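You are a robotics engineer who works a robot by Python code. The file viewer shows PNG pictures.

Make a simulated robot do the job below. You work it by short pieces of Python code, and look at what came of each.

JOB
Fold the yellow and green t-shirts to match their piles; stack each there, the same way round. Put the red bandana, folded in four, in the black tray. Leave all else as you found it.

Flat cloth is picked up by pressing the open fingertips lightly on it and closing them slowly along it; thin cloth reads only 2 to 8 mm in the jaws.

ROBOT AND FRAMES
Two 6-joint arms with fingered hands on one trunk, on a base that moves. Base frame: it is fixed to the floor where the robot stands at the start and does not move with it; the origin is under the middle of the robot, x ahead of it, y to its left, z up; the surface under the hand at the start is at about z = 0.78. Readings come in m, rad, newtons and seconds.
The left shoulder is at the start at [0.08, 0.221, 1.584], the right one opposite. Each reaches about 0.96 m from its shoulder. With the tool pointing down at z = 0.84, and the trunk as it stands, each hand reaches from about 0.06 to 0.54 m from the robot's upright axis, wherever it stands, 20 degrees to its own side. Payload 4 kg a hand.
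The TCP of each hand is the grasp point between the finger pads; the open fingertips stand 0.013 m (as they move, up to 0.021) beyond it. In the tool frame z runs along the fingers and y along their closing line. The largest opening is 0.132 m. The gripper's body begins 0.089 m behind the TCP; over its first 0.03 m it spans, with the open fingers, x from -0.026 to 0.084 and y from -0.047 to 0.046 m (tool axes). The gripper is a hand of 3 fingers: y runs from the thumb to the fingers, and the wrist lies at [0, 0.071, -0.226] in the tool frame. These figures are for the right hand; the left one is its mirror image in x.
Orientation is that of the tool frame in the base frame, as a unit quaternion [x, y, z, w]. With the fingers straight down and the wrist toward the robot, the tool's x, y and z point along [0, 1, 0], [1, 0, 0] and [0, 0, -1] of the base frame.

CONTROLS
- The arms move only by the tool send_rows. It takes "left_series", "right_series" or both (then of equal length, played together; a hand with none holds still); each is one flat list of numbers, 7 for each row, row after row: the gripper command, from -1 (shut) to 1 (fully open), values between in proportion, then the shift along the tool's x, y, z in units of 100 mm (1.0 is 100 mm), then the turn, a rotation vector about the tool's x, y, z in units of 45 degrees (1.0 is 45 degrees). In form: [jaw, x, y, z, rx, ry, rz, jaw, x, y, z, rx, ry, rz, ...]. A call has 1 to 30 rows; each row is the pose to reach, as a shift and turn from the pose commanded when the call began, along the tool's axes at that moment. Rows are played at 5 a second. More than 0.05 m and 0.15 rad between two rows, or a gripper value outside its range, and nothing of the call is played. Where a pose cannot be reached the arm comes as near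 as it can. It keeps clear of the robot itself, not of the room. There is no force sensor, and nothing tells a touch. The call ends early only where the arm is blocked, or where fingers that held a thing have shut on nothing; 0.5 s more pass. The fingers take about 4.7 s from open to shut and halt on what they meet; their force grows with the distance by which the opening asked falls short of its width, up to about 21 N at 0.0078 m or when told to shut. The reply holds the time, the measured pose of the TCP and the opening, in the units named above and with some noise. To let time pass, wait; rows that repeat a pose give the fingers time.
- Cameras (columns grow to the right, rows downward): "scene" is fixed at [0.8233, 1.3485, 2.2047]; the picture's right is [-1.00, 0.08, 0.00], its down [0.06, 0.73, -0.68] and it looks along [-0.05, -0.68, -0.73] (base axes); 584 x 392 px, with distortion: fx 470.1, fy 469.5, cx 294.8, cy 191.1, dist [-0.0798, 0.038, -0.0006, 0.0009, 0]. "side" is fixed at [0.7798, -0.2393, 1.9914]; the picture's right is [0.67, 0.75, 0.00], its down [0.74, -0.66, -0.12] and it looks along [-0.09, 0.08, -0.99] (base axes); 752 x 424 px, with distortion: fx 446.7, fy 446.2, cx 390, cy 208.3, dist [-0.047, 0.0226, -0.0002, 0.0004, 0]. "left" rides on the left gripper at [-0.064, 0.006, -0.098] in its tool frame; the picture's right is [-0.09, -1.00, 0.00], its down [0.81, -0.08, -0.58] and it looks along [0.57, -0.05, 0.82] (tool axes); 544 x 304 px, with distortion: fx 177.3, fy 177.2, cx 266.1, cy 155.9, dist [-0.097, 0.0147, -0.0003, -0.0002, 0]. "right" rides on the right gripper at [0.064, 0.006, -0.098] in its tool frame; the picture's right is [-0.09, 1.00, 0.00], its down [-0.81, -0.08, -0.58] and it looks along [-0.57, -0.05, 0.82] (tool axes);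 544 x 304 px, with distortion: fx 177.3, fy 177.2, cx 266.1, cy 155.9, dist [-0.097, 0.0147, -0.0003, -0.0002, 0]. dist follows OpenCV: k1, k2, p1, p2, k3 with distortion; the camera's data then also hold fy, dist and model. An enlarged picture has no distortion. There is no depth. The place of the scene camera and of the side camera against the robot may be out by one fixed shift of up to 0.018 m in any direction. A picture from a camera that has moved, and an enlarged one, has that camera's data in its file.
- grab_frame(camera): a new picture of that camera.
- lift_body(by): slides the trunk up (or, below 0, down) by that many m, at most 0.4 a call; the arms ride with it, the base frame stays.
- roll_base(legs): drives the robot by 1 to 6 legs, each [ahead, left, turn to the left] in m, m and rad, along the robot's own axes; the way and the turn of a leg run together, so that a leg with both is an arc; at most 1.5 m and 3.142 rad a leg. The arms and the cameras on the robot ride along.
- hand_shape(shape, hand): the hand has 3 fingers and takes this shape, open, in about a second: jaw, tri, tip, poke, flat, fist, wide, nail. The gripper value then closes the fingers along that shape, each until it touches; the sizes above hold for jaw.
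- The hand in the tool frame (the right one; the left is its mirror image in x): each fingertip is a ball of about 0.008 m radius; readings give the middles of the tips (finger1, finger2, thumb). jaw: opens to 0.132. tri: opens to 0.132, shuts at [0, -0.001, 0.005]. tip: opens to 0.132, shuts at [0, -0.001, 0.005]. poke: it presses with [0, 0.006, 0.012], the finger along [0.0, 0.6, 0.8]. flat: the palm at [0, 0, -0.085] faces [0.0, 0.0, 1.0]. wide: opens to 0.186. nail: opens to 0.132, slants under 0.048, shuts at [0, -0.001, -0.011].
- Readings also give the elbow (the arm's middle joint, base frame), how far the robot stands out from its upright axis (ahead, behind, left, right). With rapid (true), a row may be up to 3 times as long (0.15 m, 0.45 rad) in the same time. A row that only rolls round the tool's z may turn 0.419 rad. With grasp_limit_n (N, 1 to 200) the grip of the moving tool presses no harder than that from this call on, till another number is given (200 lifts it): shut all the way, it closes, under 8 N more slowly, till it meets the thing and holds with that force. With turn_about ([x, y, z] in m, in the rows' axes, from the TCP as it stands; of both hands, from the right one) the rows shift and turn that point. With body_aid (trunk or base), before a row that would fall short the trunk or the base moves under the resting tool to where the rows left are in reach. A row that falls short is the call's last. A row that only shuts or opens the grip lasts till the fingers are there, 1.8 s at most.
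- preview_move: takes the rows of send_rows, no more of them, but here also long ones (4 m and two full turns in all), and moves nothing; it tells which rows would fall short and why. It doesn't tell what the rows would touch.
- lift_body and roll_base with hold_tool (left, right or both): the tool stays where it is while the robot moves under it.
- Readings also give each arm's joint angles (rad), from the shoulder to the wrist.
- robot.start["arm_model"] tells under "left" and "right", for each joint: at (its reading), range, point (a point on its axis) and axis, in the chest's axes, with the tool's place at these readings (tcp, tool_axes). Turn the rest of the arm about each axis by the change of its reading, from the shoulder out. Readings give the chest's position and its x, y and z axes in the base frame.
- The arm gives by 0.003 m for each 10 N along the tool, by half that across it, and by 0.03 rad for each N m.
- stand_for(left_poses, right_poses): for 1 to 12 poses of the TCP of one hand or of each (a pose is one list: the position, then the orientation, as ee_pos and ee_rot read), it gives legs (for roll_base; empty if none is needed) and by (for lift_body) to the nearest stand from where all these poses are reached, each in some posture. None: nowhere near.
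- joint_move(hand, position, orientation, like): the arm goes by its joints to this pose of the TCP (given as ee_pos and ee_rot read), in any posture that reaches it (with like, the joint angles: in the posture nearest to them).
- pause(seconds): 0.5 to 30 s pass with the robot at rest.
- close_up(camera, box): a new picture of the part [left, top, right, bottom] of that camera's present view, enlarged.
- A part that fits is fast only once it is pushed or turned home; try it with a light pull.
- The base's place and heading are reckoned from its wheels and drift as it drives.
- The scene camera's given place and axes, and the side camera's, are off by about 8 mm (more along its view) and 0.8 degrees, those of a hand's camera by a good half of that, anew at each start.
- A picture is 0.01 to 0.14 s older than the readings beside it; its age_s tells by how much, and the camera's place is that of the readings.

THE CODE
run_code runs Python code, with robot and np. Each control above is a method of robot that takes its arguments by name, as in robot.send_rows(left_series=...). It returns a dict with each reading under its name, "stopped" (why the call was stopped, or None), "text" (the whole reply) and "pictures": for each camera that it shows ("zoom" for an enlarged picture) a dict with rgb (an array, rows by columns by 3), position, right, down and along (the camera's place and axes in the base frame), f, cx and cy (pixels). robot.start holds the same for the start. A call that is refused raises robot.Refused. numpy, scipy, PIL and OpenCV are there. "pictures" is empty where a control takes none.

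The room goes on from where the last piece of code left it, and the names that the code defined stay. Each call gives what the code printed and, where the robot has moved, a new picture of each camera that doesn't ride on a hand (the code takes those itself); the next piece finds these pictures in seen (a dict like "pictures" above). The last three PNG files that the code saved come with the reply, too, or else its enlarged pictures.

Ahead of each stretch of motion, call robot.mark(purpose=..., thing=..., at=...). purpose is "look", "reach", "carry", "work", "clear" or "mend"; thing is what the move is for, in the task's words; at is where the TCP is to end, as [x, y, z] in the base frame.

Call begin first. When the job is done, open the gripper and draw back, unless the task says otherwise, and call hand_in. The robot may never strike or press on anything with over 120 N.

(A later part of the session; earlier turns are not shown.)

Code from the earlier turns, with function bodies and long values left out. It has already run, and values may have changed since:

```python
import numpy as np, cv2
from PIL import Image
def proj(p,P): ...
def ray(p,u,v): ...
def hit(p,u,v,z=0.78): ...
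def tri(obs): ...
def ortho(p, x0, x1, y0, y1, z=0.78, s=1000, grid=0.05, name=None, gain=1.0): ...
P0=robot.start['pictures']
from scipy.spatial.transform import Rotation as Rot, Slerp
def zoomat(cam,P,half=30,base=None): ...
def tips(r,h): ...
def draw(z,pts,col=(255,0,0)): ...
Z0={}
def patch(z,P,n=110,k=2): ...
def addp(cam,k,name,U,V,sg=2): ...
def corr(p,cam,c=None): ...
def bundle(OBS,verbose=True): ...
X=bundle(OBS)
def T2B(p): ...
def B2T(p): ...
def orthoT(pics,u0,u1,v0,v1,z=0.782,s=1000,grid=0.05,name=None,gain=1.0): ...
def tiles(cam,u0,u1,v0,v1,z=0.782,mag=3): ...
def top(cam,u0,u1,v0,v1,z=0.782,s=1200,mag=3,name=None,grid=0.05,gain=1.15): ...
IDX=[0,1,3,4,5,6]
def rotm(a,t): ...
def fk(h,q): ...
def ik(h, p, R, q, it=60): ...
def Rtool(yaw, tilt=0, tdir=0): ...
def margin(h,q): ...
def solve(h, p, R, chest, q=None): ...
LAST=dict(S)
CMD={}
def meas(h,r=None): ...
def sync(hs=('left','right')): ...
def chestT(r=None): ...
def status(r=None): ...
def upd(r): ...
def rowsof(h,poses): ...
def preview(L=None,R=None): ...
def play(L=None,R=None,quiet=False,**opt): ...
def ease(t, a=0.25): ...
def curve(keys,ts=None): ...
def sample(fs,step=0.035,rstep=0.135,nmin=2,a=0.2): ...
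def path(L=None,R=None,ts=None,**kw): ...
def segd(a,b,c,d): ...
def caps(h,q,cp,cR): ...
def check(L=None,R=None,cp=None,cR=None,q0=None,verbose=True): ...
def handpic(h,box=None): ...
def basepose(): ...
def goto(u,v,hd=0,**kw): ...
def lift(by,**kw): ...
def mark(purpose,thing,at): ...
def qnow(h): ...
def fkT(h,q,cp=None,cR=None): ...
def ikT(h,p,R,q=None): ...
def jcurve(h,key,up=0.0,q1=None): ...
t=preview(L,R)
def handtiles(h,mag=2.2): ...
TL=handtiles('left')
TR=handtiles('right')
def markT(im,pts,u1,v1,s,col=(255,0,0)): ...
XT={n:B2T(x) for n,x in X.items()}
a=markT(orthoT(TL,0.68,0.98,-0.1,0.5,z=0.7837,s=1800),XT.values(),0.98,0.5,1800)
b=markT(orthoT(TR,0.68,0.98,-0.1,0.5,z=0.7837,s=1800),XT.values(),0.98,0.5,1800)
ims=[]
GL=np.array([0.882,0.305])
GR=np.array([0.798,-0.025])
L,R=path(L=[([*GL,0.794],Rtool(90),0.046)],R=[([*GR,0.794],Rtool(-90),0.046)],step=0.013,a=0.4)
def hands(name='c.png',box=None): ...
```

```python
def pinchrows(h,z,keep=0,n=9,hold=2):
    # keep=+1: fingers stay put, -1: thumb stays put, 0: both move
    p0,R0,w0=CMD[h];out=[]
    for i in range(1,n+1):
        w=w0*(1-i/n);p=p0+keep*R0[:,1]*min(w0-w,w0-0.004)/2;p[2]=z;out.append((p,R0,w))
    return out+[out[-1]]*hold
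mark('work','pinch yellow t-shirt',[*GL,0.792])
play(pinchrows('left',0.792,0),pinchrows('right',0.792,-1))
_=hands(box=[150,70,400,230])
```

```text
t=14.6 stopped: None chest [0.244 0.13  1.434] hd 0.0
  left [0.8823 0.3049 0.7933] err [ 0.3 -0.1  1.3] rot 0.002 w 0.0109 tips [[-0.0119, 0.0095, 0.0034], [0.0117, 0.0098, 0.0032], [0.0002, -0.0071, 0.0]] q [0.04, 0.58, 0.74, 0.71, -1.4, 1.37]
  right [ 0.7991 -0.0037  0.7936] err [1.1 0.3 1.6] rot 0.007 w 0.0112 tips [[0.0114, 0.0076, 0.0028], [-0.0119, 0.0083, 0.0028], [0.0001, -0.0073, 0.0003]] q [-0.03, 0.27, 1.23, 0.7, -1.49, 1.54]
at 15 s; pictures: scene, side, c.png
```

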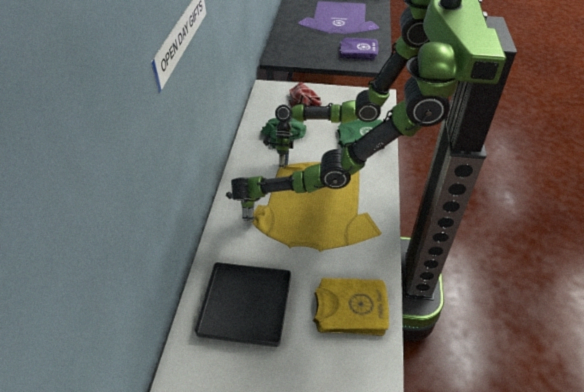

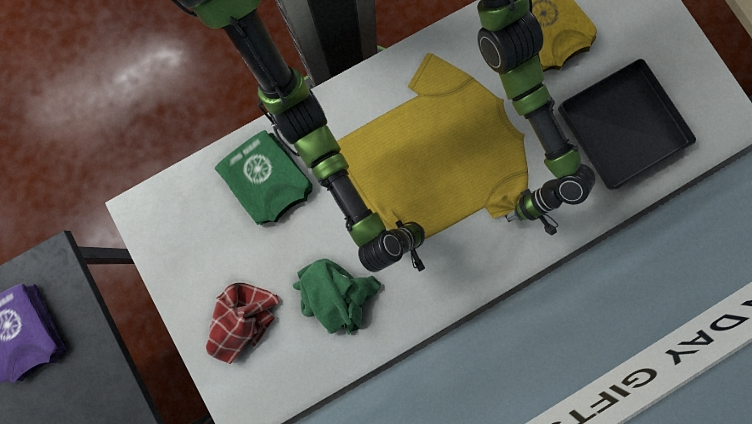

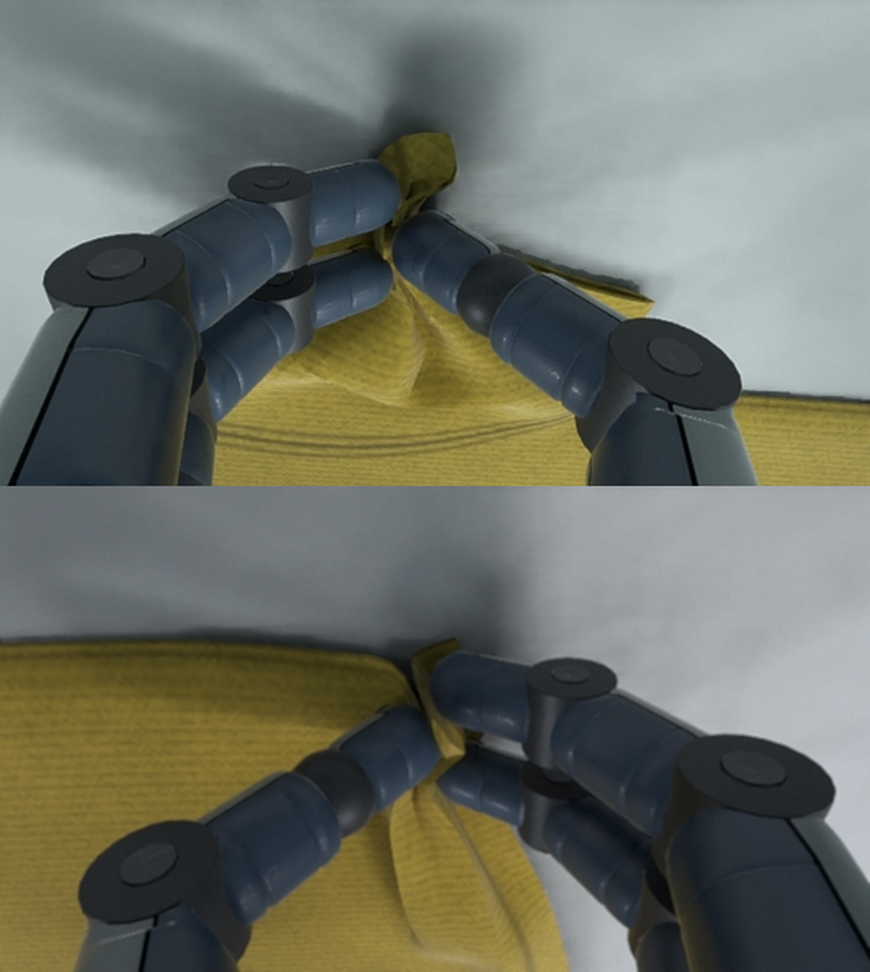

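```python
def both(u0,u1,v0,v1,z=0.784,s=1200,mag=2.5,grid=0.05,names=('a.png','b.png')):
    a=top('side',u0,u1,v0,v1,z=z,s=s,mag=mag,name=names[0],grid=grid);b=top('scene',u0,u1,v0,v1,z=z,s=s,mag=mag+0.5,name=names[1],grid=grid);return a,b
_=both(0.3,0.98,-0.15,0.55)
```

```text
at 15 s; pictures: a.png, b.png
```

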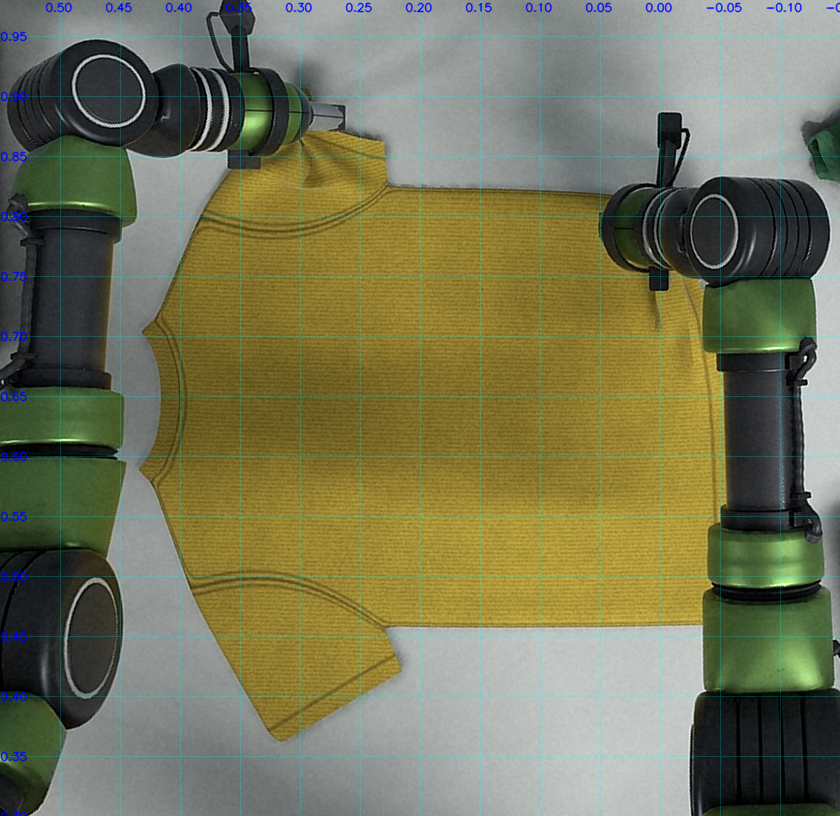

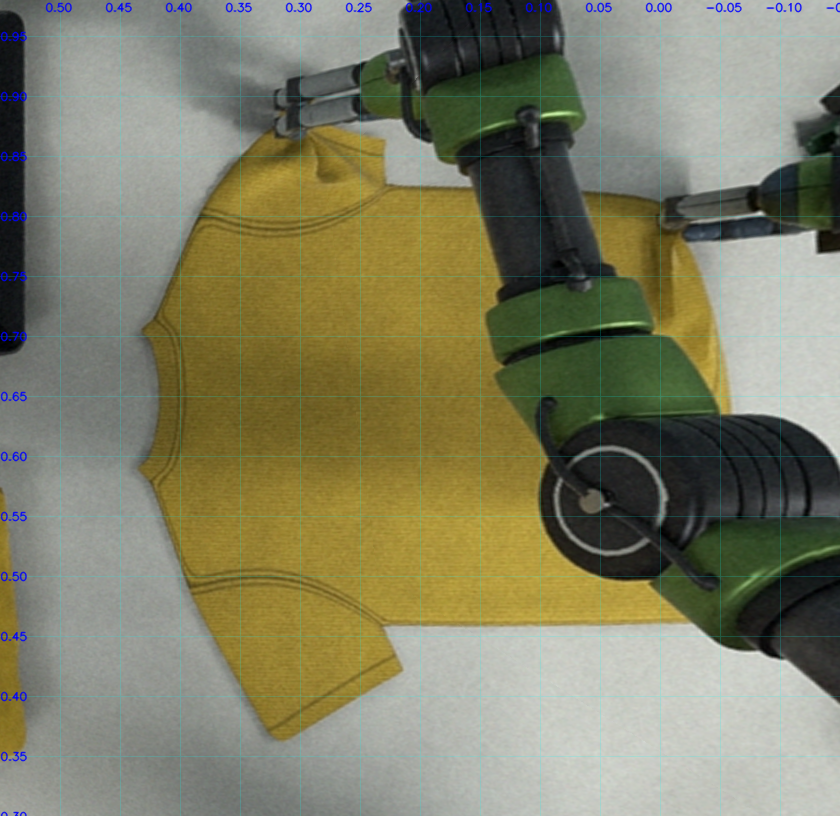

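```python
KL=[([0.855,0.305,0.845],Rtool(90,8),0),([0.80,0.305,0.890],Rtool(90,18),0),([0.74,0.305,0.900],Rtool(90,28),0),([0.685,0.305,0.875],Rtool(90,38),0),([0.64,0.305,0.835],Rtool(90,45),0)]
KR=[([0.790,-0.004,0.812],Rtool(-90,8),0),([0.770,-0.004,0.830],Rtool(-90,18),0),([0.748,-0.004,0.836],Rtool(-90,28),0),([0.726,-0.004,0.832],Rtool(-90,38),0),([0.708,-0.004,0.822],Rtool(-90,45),0)]
L,R=path(KL,KR,ts=[0,1,2.1,3.1,4.1,5.1],step=0.025)
check(L,R);t=preview(L,R);print(t)
if 'short' not in t:
    mark('work','fold far side of yellow t-shirt',KL[-1][0])
    play(L,R)
    _=both(0.3,0.98,-0.15,0.55);_=hands()
```

```text
n 18 {'left': 'err 0.0001 marg 0.46@(6, 4) dq 0.18', 'right': 'err 0.0001 marg 0.52@(0, 4) dq 0.08'} arms 0.205 zmin 0.863 umax 0.968
every row is in reach
left fingertips at the last pose, as now bent (base frame): [[0.702, 0.172, 0.841], [0.685, 0.175, 0.824], [0.688, 0.158, 0.834]]
right fingertips at the last pose, as now bent (base frame): [[0.701, -0.161, 0.828], [0.684, -0.157, 0.811], [0.694, -0.144, 0.822]]
t=19.5 stopped: None chest [0.241 0.13  1.434] hd 0.0
  left [0.6405 0.305  0.8343] err [ 0.5  0.  -0.7] rot 0.001 w 0.01 tips [[-0.0119, 0.0095, 0.0034], [0.0117, 0.0098, 0.0032], [0.0007, -0.0061, 0.0003]] q [0.15, -0.56, 1.94, 1.01, -1.01, 0.71]
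  right [ 0.7089 -0.0039  0.8218] err [ 0.9  0.1 -0.2] rot 0.007 w 0.0071 tips [[0.0124, 0.0069, 0.0044], [-0.0117, 0.008, 0.0027], [0.0001, -0.0071, 0.0017]] q [-0.06, -0.38, 1.79, 0.95, -0.85, 0.89]
at 20 s; pictures: scene, side, a.png, b.png, c.png
```

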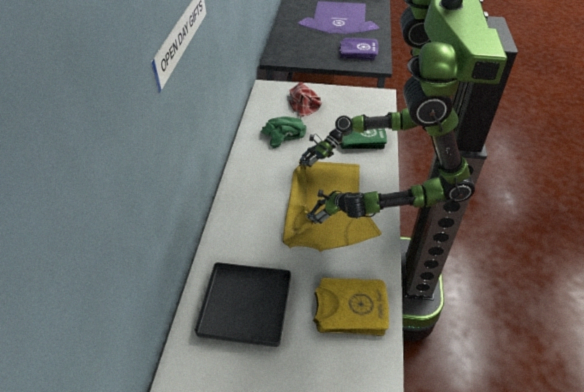

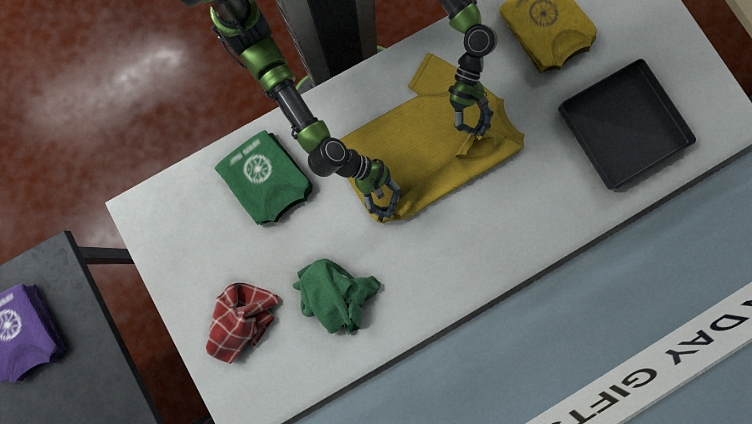

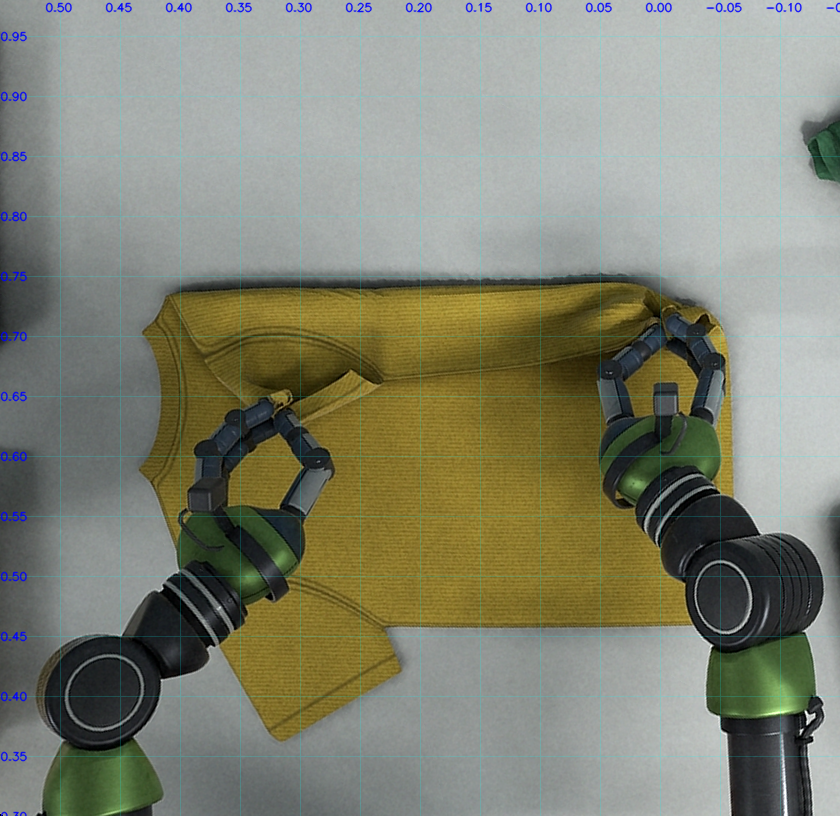

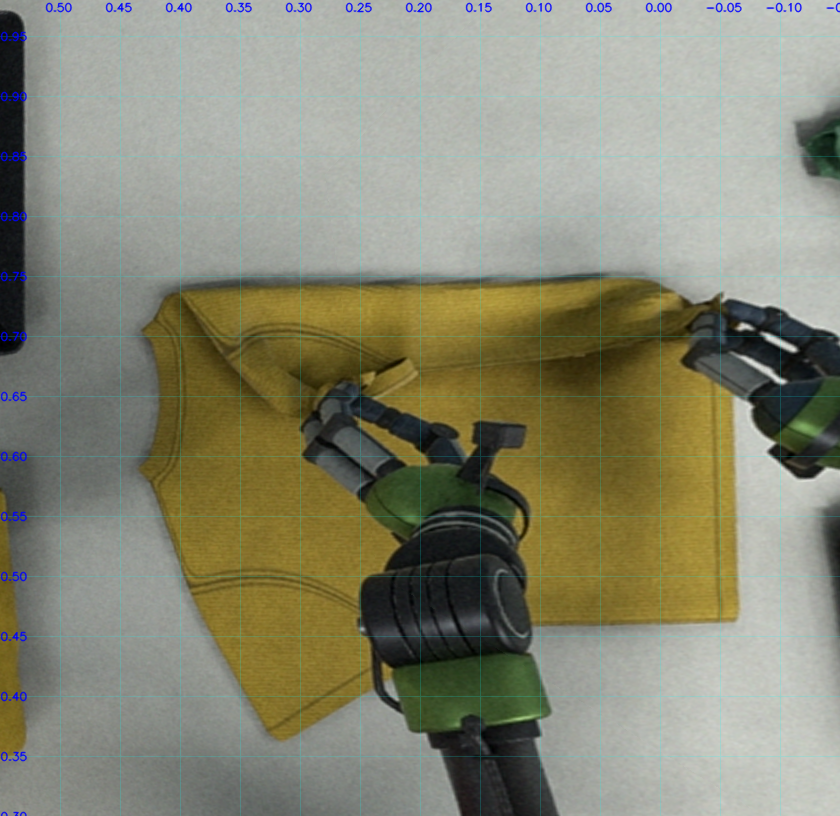

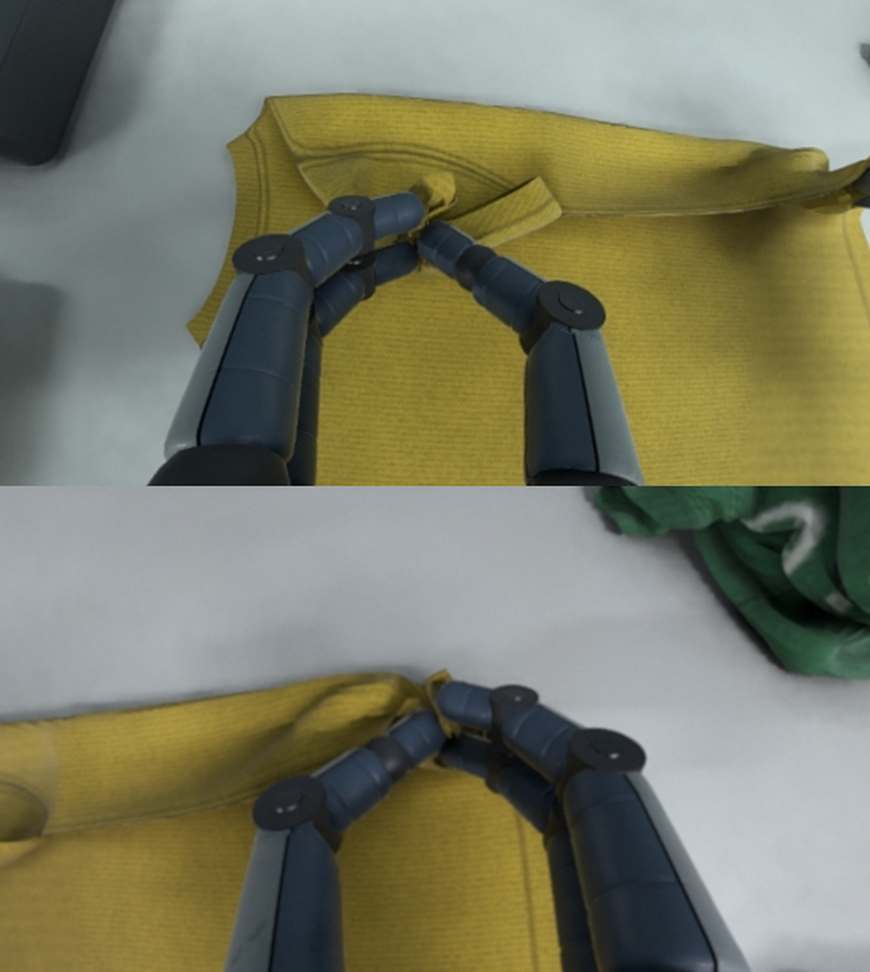

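```python
KL=[([0.612,0.308,0.817],Rtool(90,50),0),([0.595,0.310,0.812],Rtool(90,52),0)]
KR=[([0.693,-0.013,0.814],Rtool(-90,50),0),([0.682,-0.022,0.810],Rtool(-90,52),0)]
L,R=path(KL,KR,ts=[0,1.4,2.4],step=0.015)
for i in range(1,8):
    w=min(0.04,0.0056*i+0.004)
    L.append((np.array([0.595-0.003*i,0.310,0.812+0.0005*i]),Rtool(90,52),w))
    R.append((np.array([0.682-0.003*i,-0.022,0.810+0.0005*i]),Rtool(-90,52),w))
check(L,R);t=preview(L,R);print(t)
if 'short' not in t:
    mark('work','fold far side of yellow t-shirt',L[-1][0])
    play(L,R)
    _=both(0.4,0.85,-0.15,0.5,s=1500);_=hands()
```

```text
n 12 {'left': 'err 0.0002 marg 0.44@(11, 1) dq 0.12', 'right': 'err 0.0002 marg 0.64@(11, 1) dq 0.10'} arms 0.209 zmin 0.838 umax 0.735
left hand would fall short: row 3, 4, 5, 6, 7, 8, 9, 10, 11, 12 (row 3: the arm would meet the robot's body; short by 0.009 m and 0.017 rad; the last pose is in reach with the trunk moved by 0.15 m; with body_aid the robot looks for a place from which the rows are in reach)
left fingertips at the last pose, as now bent (base frame): [[0.637, 0.191, 0.823], [0.623, 0.194, 0.804], [0.625, 0.178, 0.815]]
right fingertips at the last pose, as now bent (base frame): [[0.652, -0.168, 0.82], [0.636, -0.165, 0.801], [0.645, -0.152, 0.812]]
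at 20 s; pictures: scene, side
```

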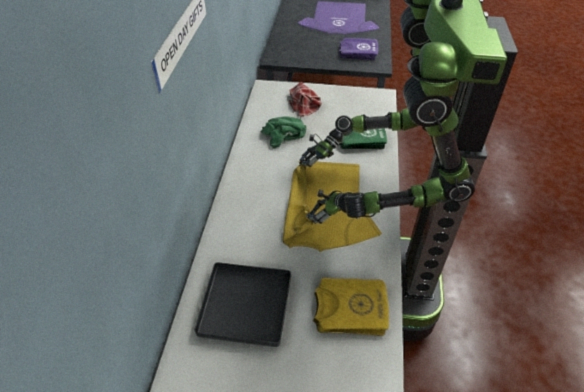

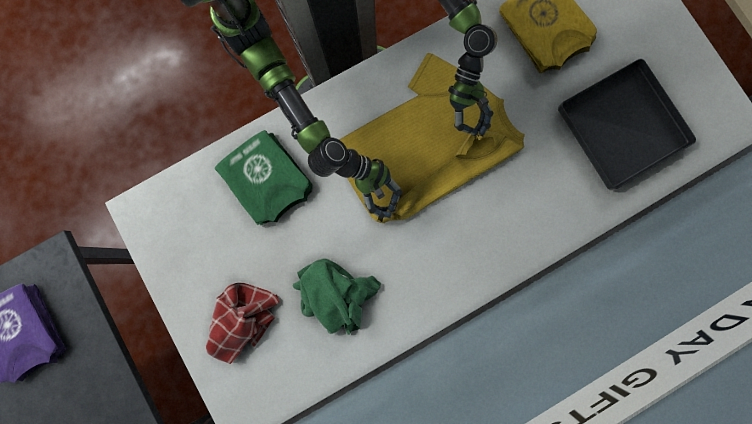

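```python
mark('work','fold far side of yellow t-shirt',[0.574,0.31,0.815])
goto(0.09,0.13,0,hold_tool='both')
CMD['left'][2]=CMD['right'][2]=0
L,R=path(KL,KR,ts=[0,1.4,2.4],step=0.015)
for i in range(1,8):
    w=min(0.04,0.0056*i+0.004)
    L.append((np.array([0.595-0.003*i,0.310,0.812+0.0005*i]),Rtool(90,52),w))
    R.append((np.array([0.682-0.003*i,-0.022,0.810+0.0005*i]),Rtool(-90,52),w))
check(L,R);t=preview(L,R);print(t)
if 'short' not in t:
    play(L,R)
    _=both(0.4,0.85,-0.15,0.5,s=1500);_=hands()
```

```text
base [0.0897 0.1295 0.0024]
t=23.3 stopped: None chest [0.094 0.13  1.434] hd 0.1
  left [0.6436 0.3034 0.8338] err [0. 0. 0.] rot 0.000 w 0.01 tips [[-0.0119, 0.0095, 0.0034], [0.0117, 0.0098, 0.0032], [0.0007, -0.0061, 0.0003]] q [0.08, -0.17, 1.66, 0.94, -1.02, 0.87]
  right [ 0.7108 -0.0056  0.821 ] err [0. 0. 0.] rot 0.000 w 0.0071 tips [[0.0124, 0.0069, 0.0044], [-0.0117, 0.008, 0.0027], [0.0001, -0.0071, 0.0017]] q [-0.04, 0.01, 1.44, 0.93, -0.89, 0.91]
n 13 {'left': 'err 0.0002 marg 0.79@(12, 1) dq 0.08', 'right': 'err 0.0001 marg 1.01@(12, 1) dq 0.06'} arms 0.209 zmin 0.838 umax 0.738
every row is in reach
left fingertips at the last pose, as now bent (base frame): [[0.636, 0.191, 0.824], [0.622, 0.194, 0.805], [0.624, 0.178, 0.816]]
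right fingertips at the last pose, as now bent (base frame): [[0.65, -0.168, 0.821], [0.635, -0.165, 0.803], [0.643, -0.152, 0.814]]
t=27.2 stopped: None chest [0.092 0.13  1.434] hd 0.1
  left [0.5741 0.3104 0.8158] err [0.1 0.4 0.3] rot 0.003 w 0.0388 tips [[-0.0114, 0.0282, 0.0062], [0.012, 0.0277, 0.005], [-0.0002, -0.0288, 0.0039]] q [0.13, -0.36, 1.7, 1.13, -0.92, 0.54]
  right [ 0.6599 -0.0228  0.8142] err [-1.1 -0.8  0.7] rot 0.003 w 0.0394 tips [[0.0116, 0.0277, 0.0046], [-0.012, 0.0284, 0.0052], [-0.0001, -0.0293, 0.0038]] q [0.01, -0.15, 1.52, 1.08, -0.82, 0.66]
at 27 s; pictures: scene, side, a.png, b.png, c.png
```

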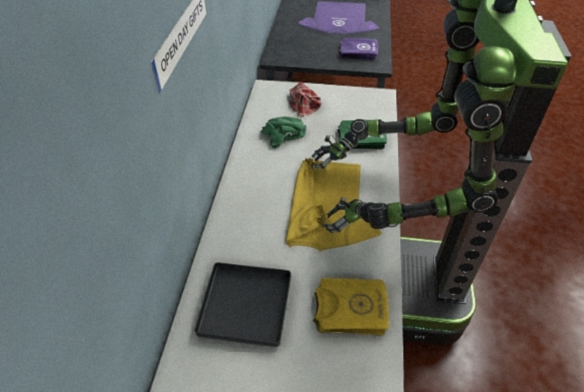

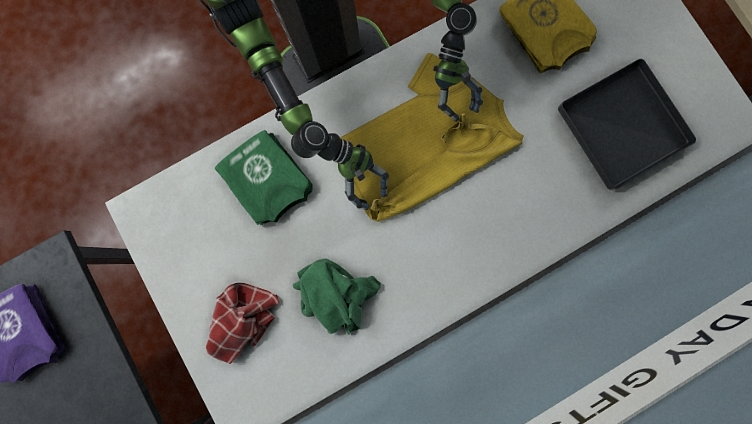

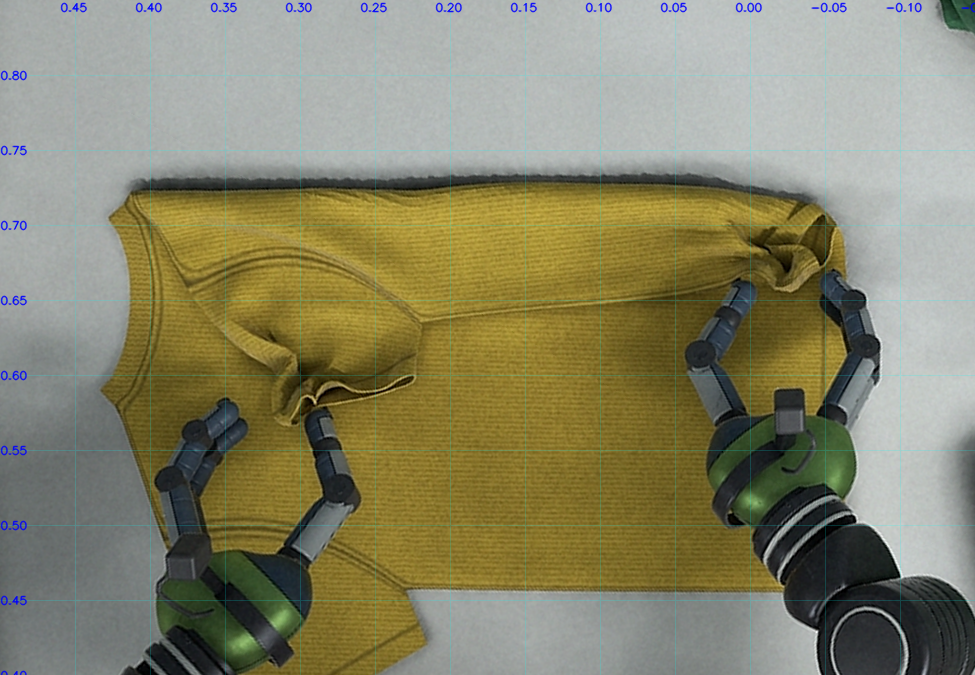

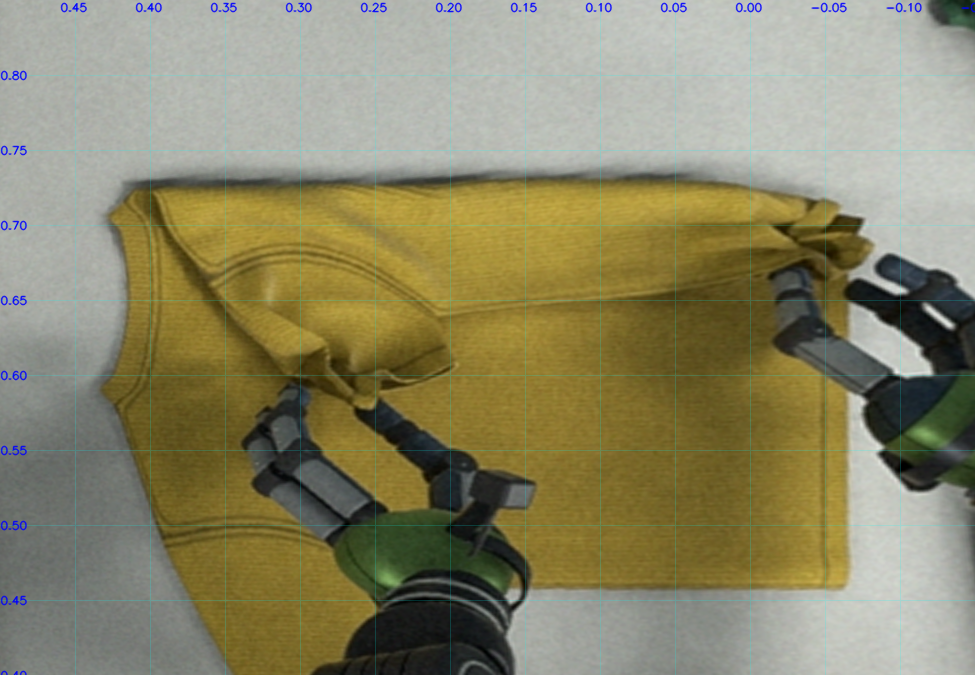

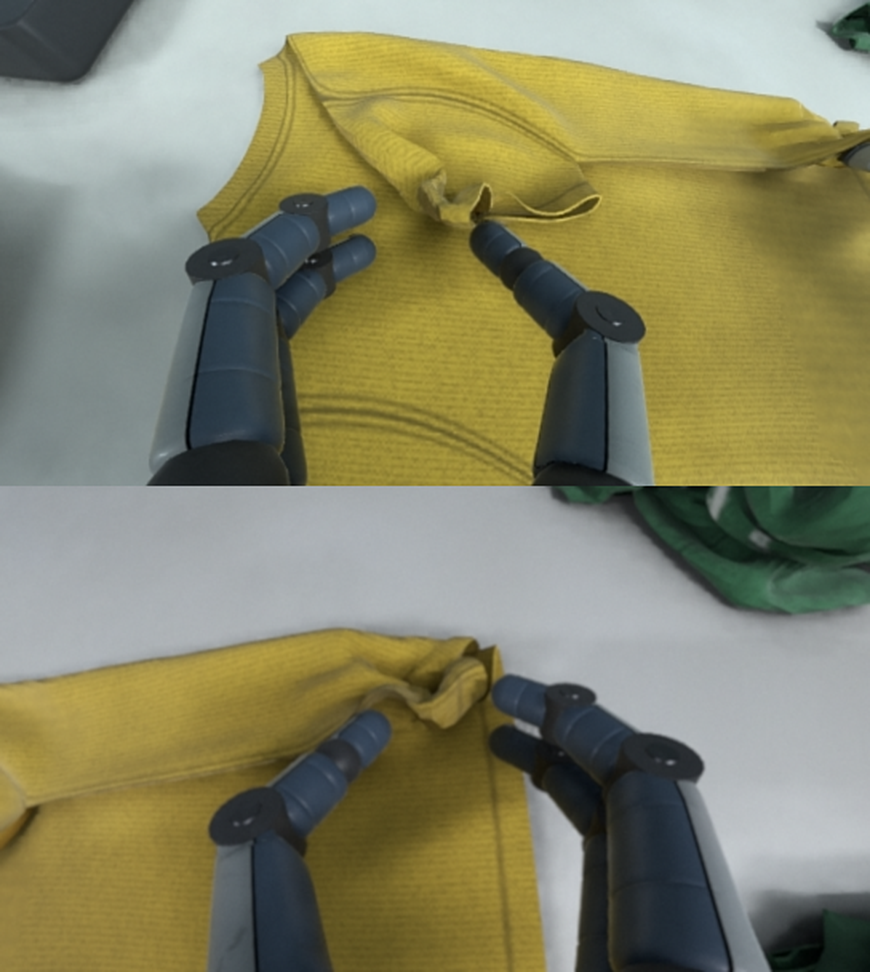

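```python
def zm(cam,pT,half=40):
    return corr(zoomat(cam,T2B(pT),half=half,base={cam:corr(P0[cam],cam)}),cam)
def zgrid(pts,name='a.png',half=(48,40),cams=('side','scene')):
    rows=[]
    for p in pts:
        rows.append(np.hstack([cv2.resize(zm(c,p,hf)['rgb'],(int(392*(752/421 if c=='side' else 584/392)),392),interpolation=cv2.INTER_AREA) for c,hf in zip(cams,half)]))
    Image.fromarray(np.clip(np.vstack(rows)*1.15,0,255).astype(np.uint8)).save(name)
zgrid([[0.68,-0.02,0.8],[0.61,0.3,0.8]],half=(42,30))
_=hands(box=[200,40,400,170])
```

```text
at 27 s; pictures: a.png, c.png
```

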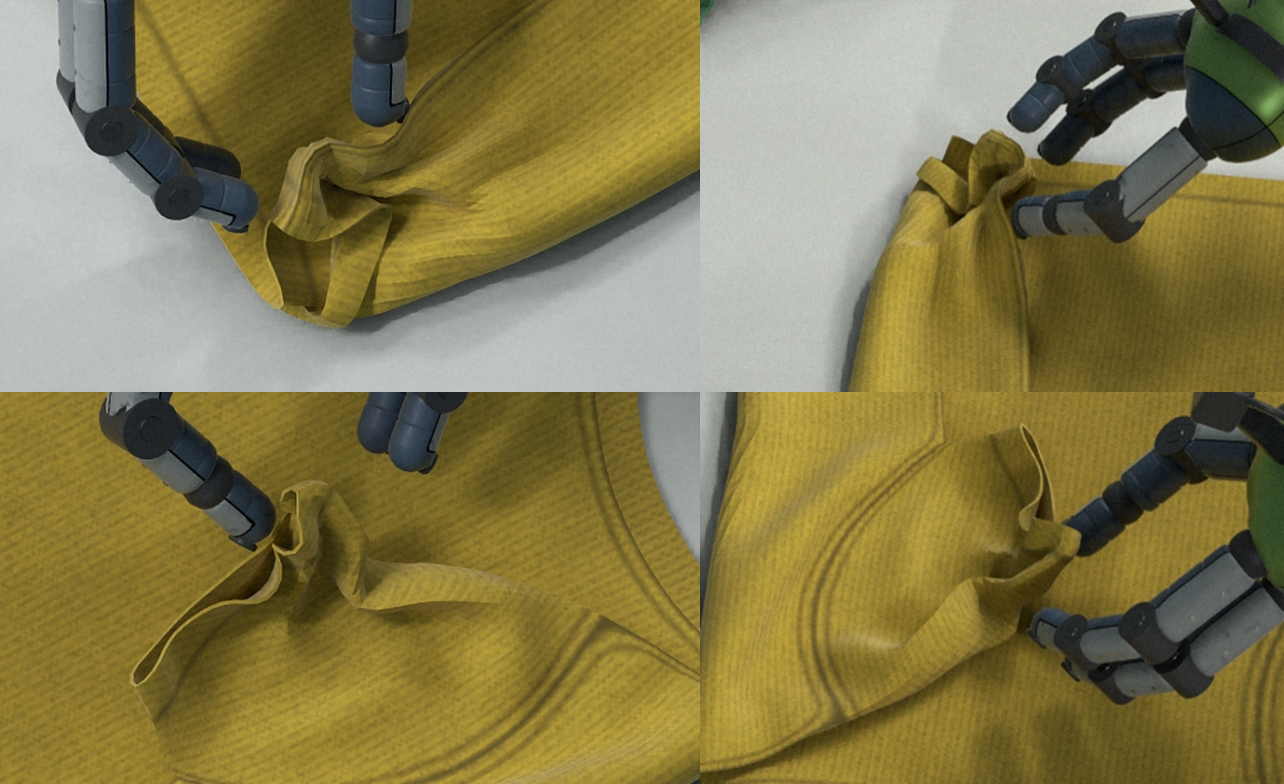

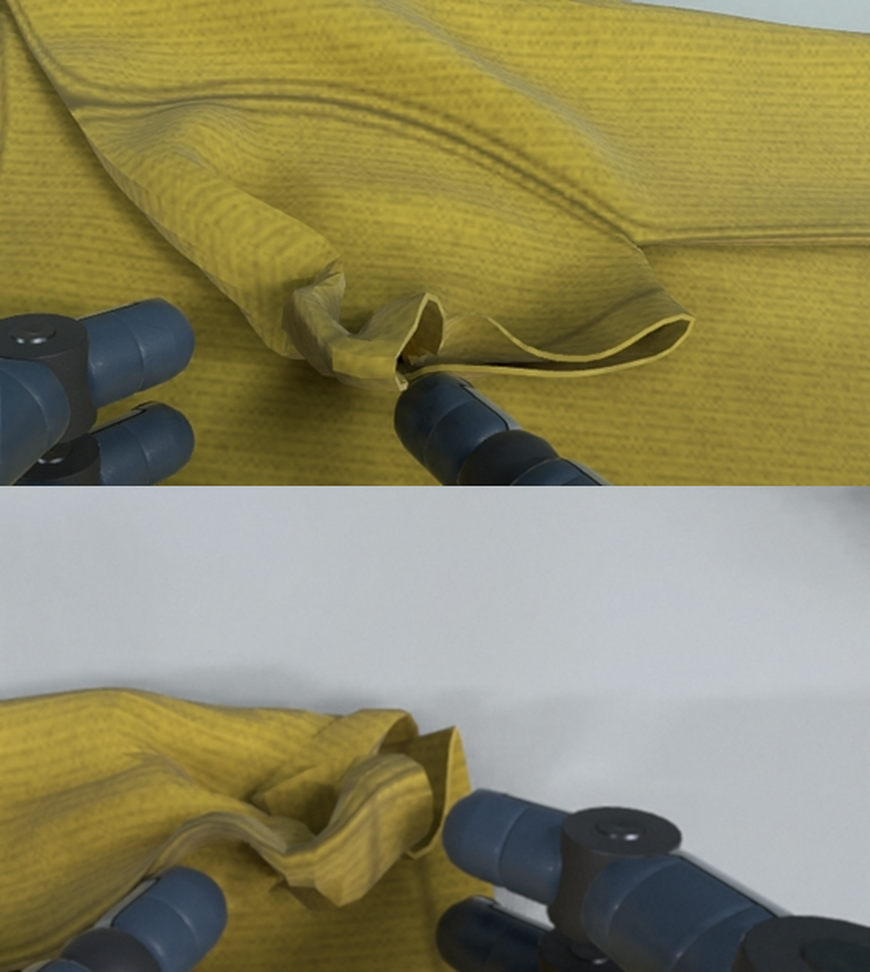

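```python
def spreadpose(anchor,yaw,w,zt,zf,by='thumb'):
    # anchor=(u,v) of the tip that stays; zt,zf heights of thumb / finger tip centres
    th=np.array([0,-(w/2+0.0088),0.0036]);fi=np.array([0,w/2+0.008,0.0053])
    d=fi-th;Lh=np.linalg.norm(d);a=np.arcsin(np.clip((zf-zt)/Lh,-1,1))+np.arctan2(d[2],d[1])
    R=Rtool(yaw)@Rot.from_rotvec([-a,0,0]).as_matrix()
    p=np.array([*anchor,zt])-R@th if by=='thumb' else np.array([*anchor,zf])-R@fi
    return p,R,w
p,R_,w=spreadpose((0.7,0.03),-104,0.05,0.792,0.794);print(p+R_@[0,-0.0338,0.0036],p+R_@[0,0.033,0.0053])
def up(k,dz): return (k[0]+[0,0,dz],k[1],k[2])
AL,YL=(0.685,0.285),164;AR,YR=(0.700,0.040),-104
kl=spreadpose(AL,YL,0.02,0.7925,0.7945);kr=spreadpose(AR,YR,0.02,0.7925,0.7945)
L,R=path([([0.585,0.308,0.845],Rtool(105,40),0.035),up(kl,0.04),kl],[([0.665,-0.015,0.845],Rtool(-93,40),0.035),up(kr,0.04),kr],ts=[0,1,3.6,4.6])
n0=len(L)
for w in np.linspace(0.02,0.128,21)[1:]:
    L.append(spreadpose(AL,YL,w,0.7925,0.7945));R.append(spreadpose(AR,YR,min(w,0.105),0.7925,0.7945))
check(L,R);t=preview(L,R);print(n0,t)
```

```text
[0.7   0.03  0.792] [ 0.68384163 -0.03480769  0.794     ]
n 41 {'left': 'err 0.0002 marg 0.06@(15, 5) dq 0.24', 'right': 'err 0.0002 marg 0.64@(14, 4) dq 0.12'} arms 0.139 zmin 0.844 umax 0.783
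21 every row is in reach
left fingertips at the last pose, as now bent (base frame): [[0.645, 0.194, 0.793], [0.634, 0.173, 0.794], [0.69, 0.157, 0.794]]
right fingertips at the last pose, as now bent (base frame): [[0.664, -0.192, 0.795], [0.642, -0.181, 0.795], [0.678, -0.135, 0.794]]
at 27 s; pictures: scene, side
```

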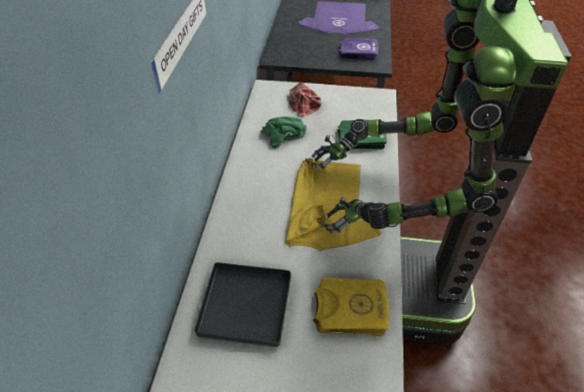

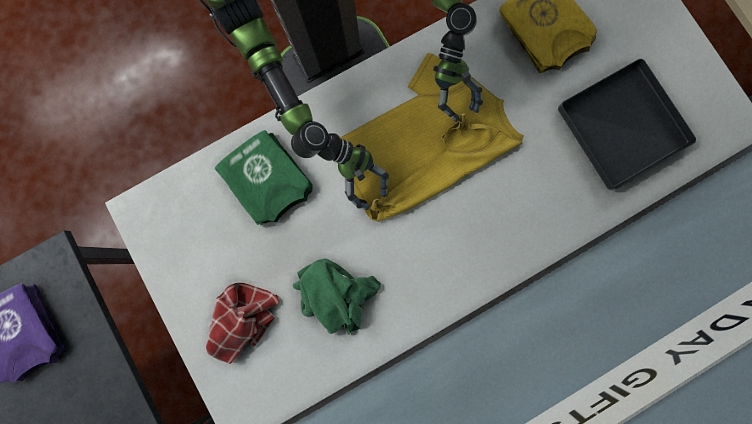

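```python
mark('mend','smooth puckers in yellow t-shirt',L[-1][0])
play(L[:n0],R[:n0]) and play(L[n0:],R[n0:])
_=both(0.4,0.85,-0.15,0.5,s=1500);_=hands()
```

```text
t=31.8 stopped: None chest [0.094 0.13  1.434] hd 0.1
  left [0.6676 0.2901 0.7992] err [0.2 0.1 1.2] rot 0.004 w 0.0206 tips [[-0.0122, 0.0188, 0.0061], [0.0119, 0.0182, 0.0051], [-0.0001, -0.0187, 0.0037]] q [-0.1, 0.19, 1.37, 0.12, -0.97, 2.93]
  right [0.6944 0.0221 0.7998] err [-1.2 -0.1  1.8] rot 0.002 w 0.0194 tips [[0.0121, 0.018, 0.0044], [-0.0117, 0.0184, 0.0044], [0.0, -0.0196, 0.0045]] q [-0.13, 0.39, 1.09, 0.58, -1.29, 1.83]
t=36.4 stopped: None chest [0.094 0.13  1.434] hd 0.1
  left [0.6149 0.3052 0.7982] err [-0.3  0.2  0.2] rot 0.003 w 0.1289 tips [[-0.0124, 0.0716, 0.005], [0.0122, 0.0724, 0.0053], [-0.0004, -0.0753, 0.0029]] q [-0.07, -0.0, 1.59, 0.16, -0.93, 2.88]
  right [ 0.6842 -0.0192  0.7991] err [-1.   0.2  1.1] rot 0.003 w 0.1035 tips [[0.0115, 0.0601, 0.0056], [-0.0116, 0.0602, 0.005], [-0.0003, -0.0613, 0.0046]] q [-0.02, 0.33, 1.16, 0.66, -1.35, 1.73]
at 37 s; pictures: scene, side, a.png, b.png, c.png
```

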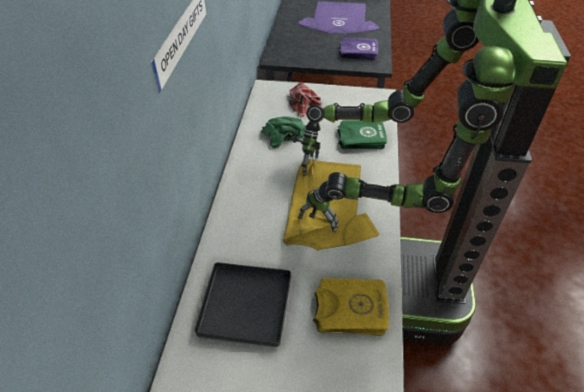

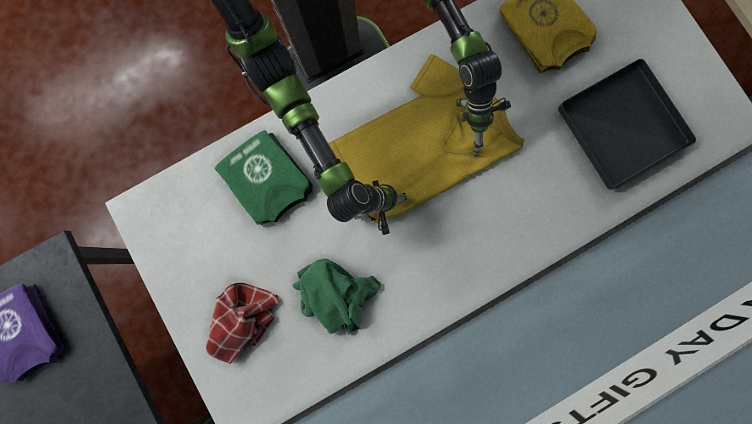

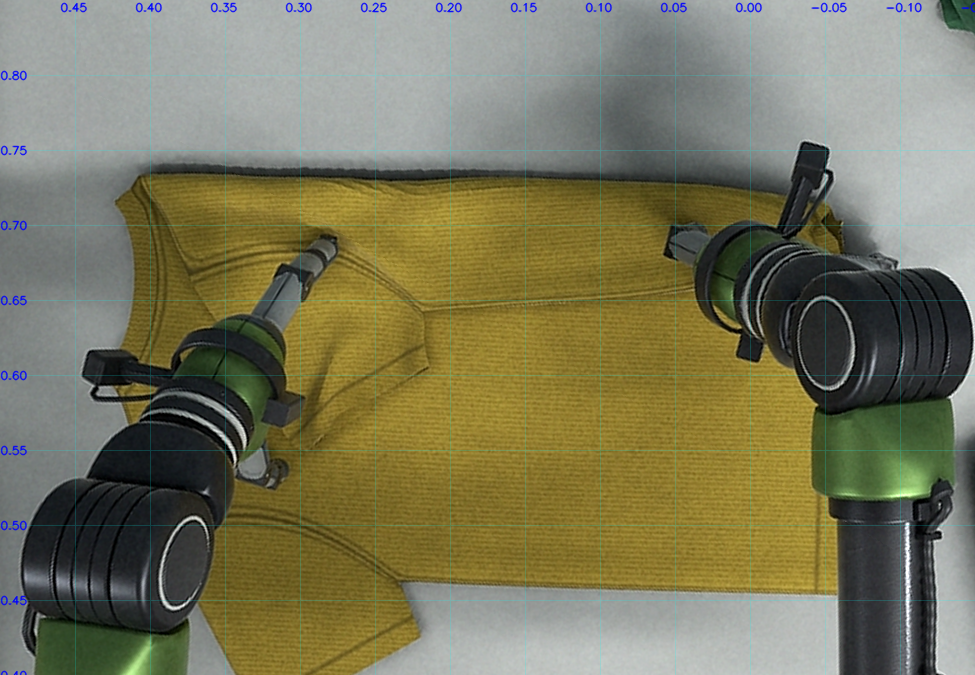

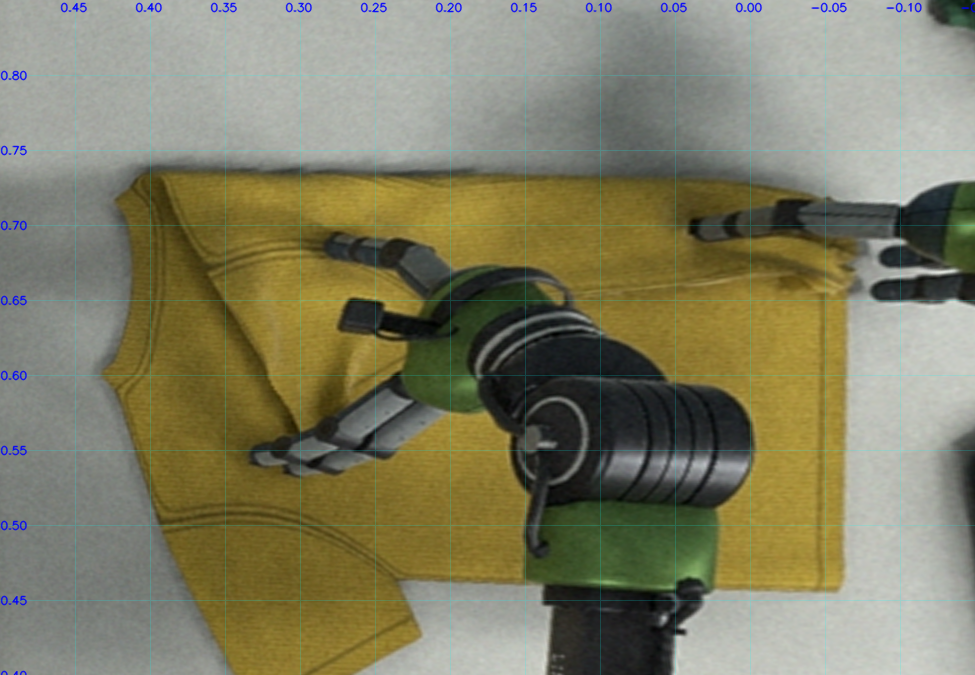

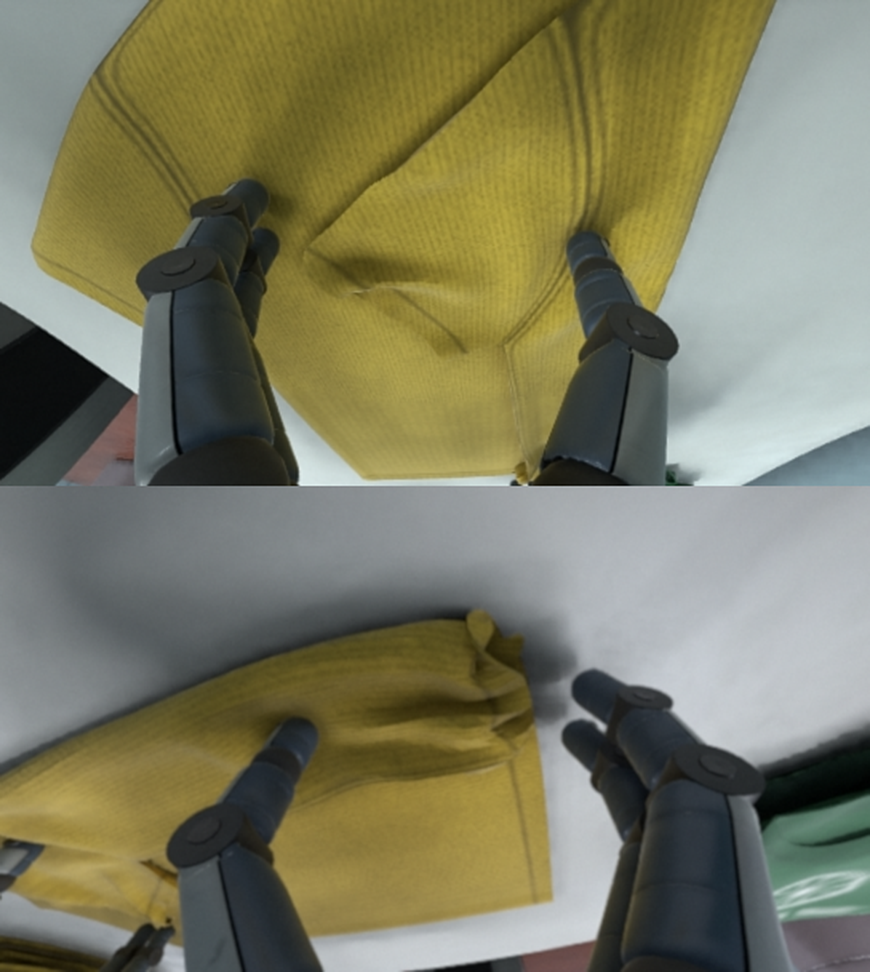

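```python
z=handpic('right',[230,50,380,200]);Image.fromarray(np.clip(z['rgb']*1.5,0,255).astype(np.uint8)).resize((1088,608)).save('c.png')
orthoT(handtiles('right',2.6),0.58,0.8,-0.12,0.12,z=0.79,s=3500,name='b.png',grid=0.02,gain=1.4)
zgrid([[0.68,-0.03,0.8]],half=(42,26))
```

```text
at 37 s; pictures: c.png, b.png, a.png
```

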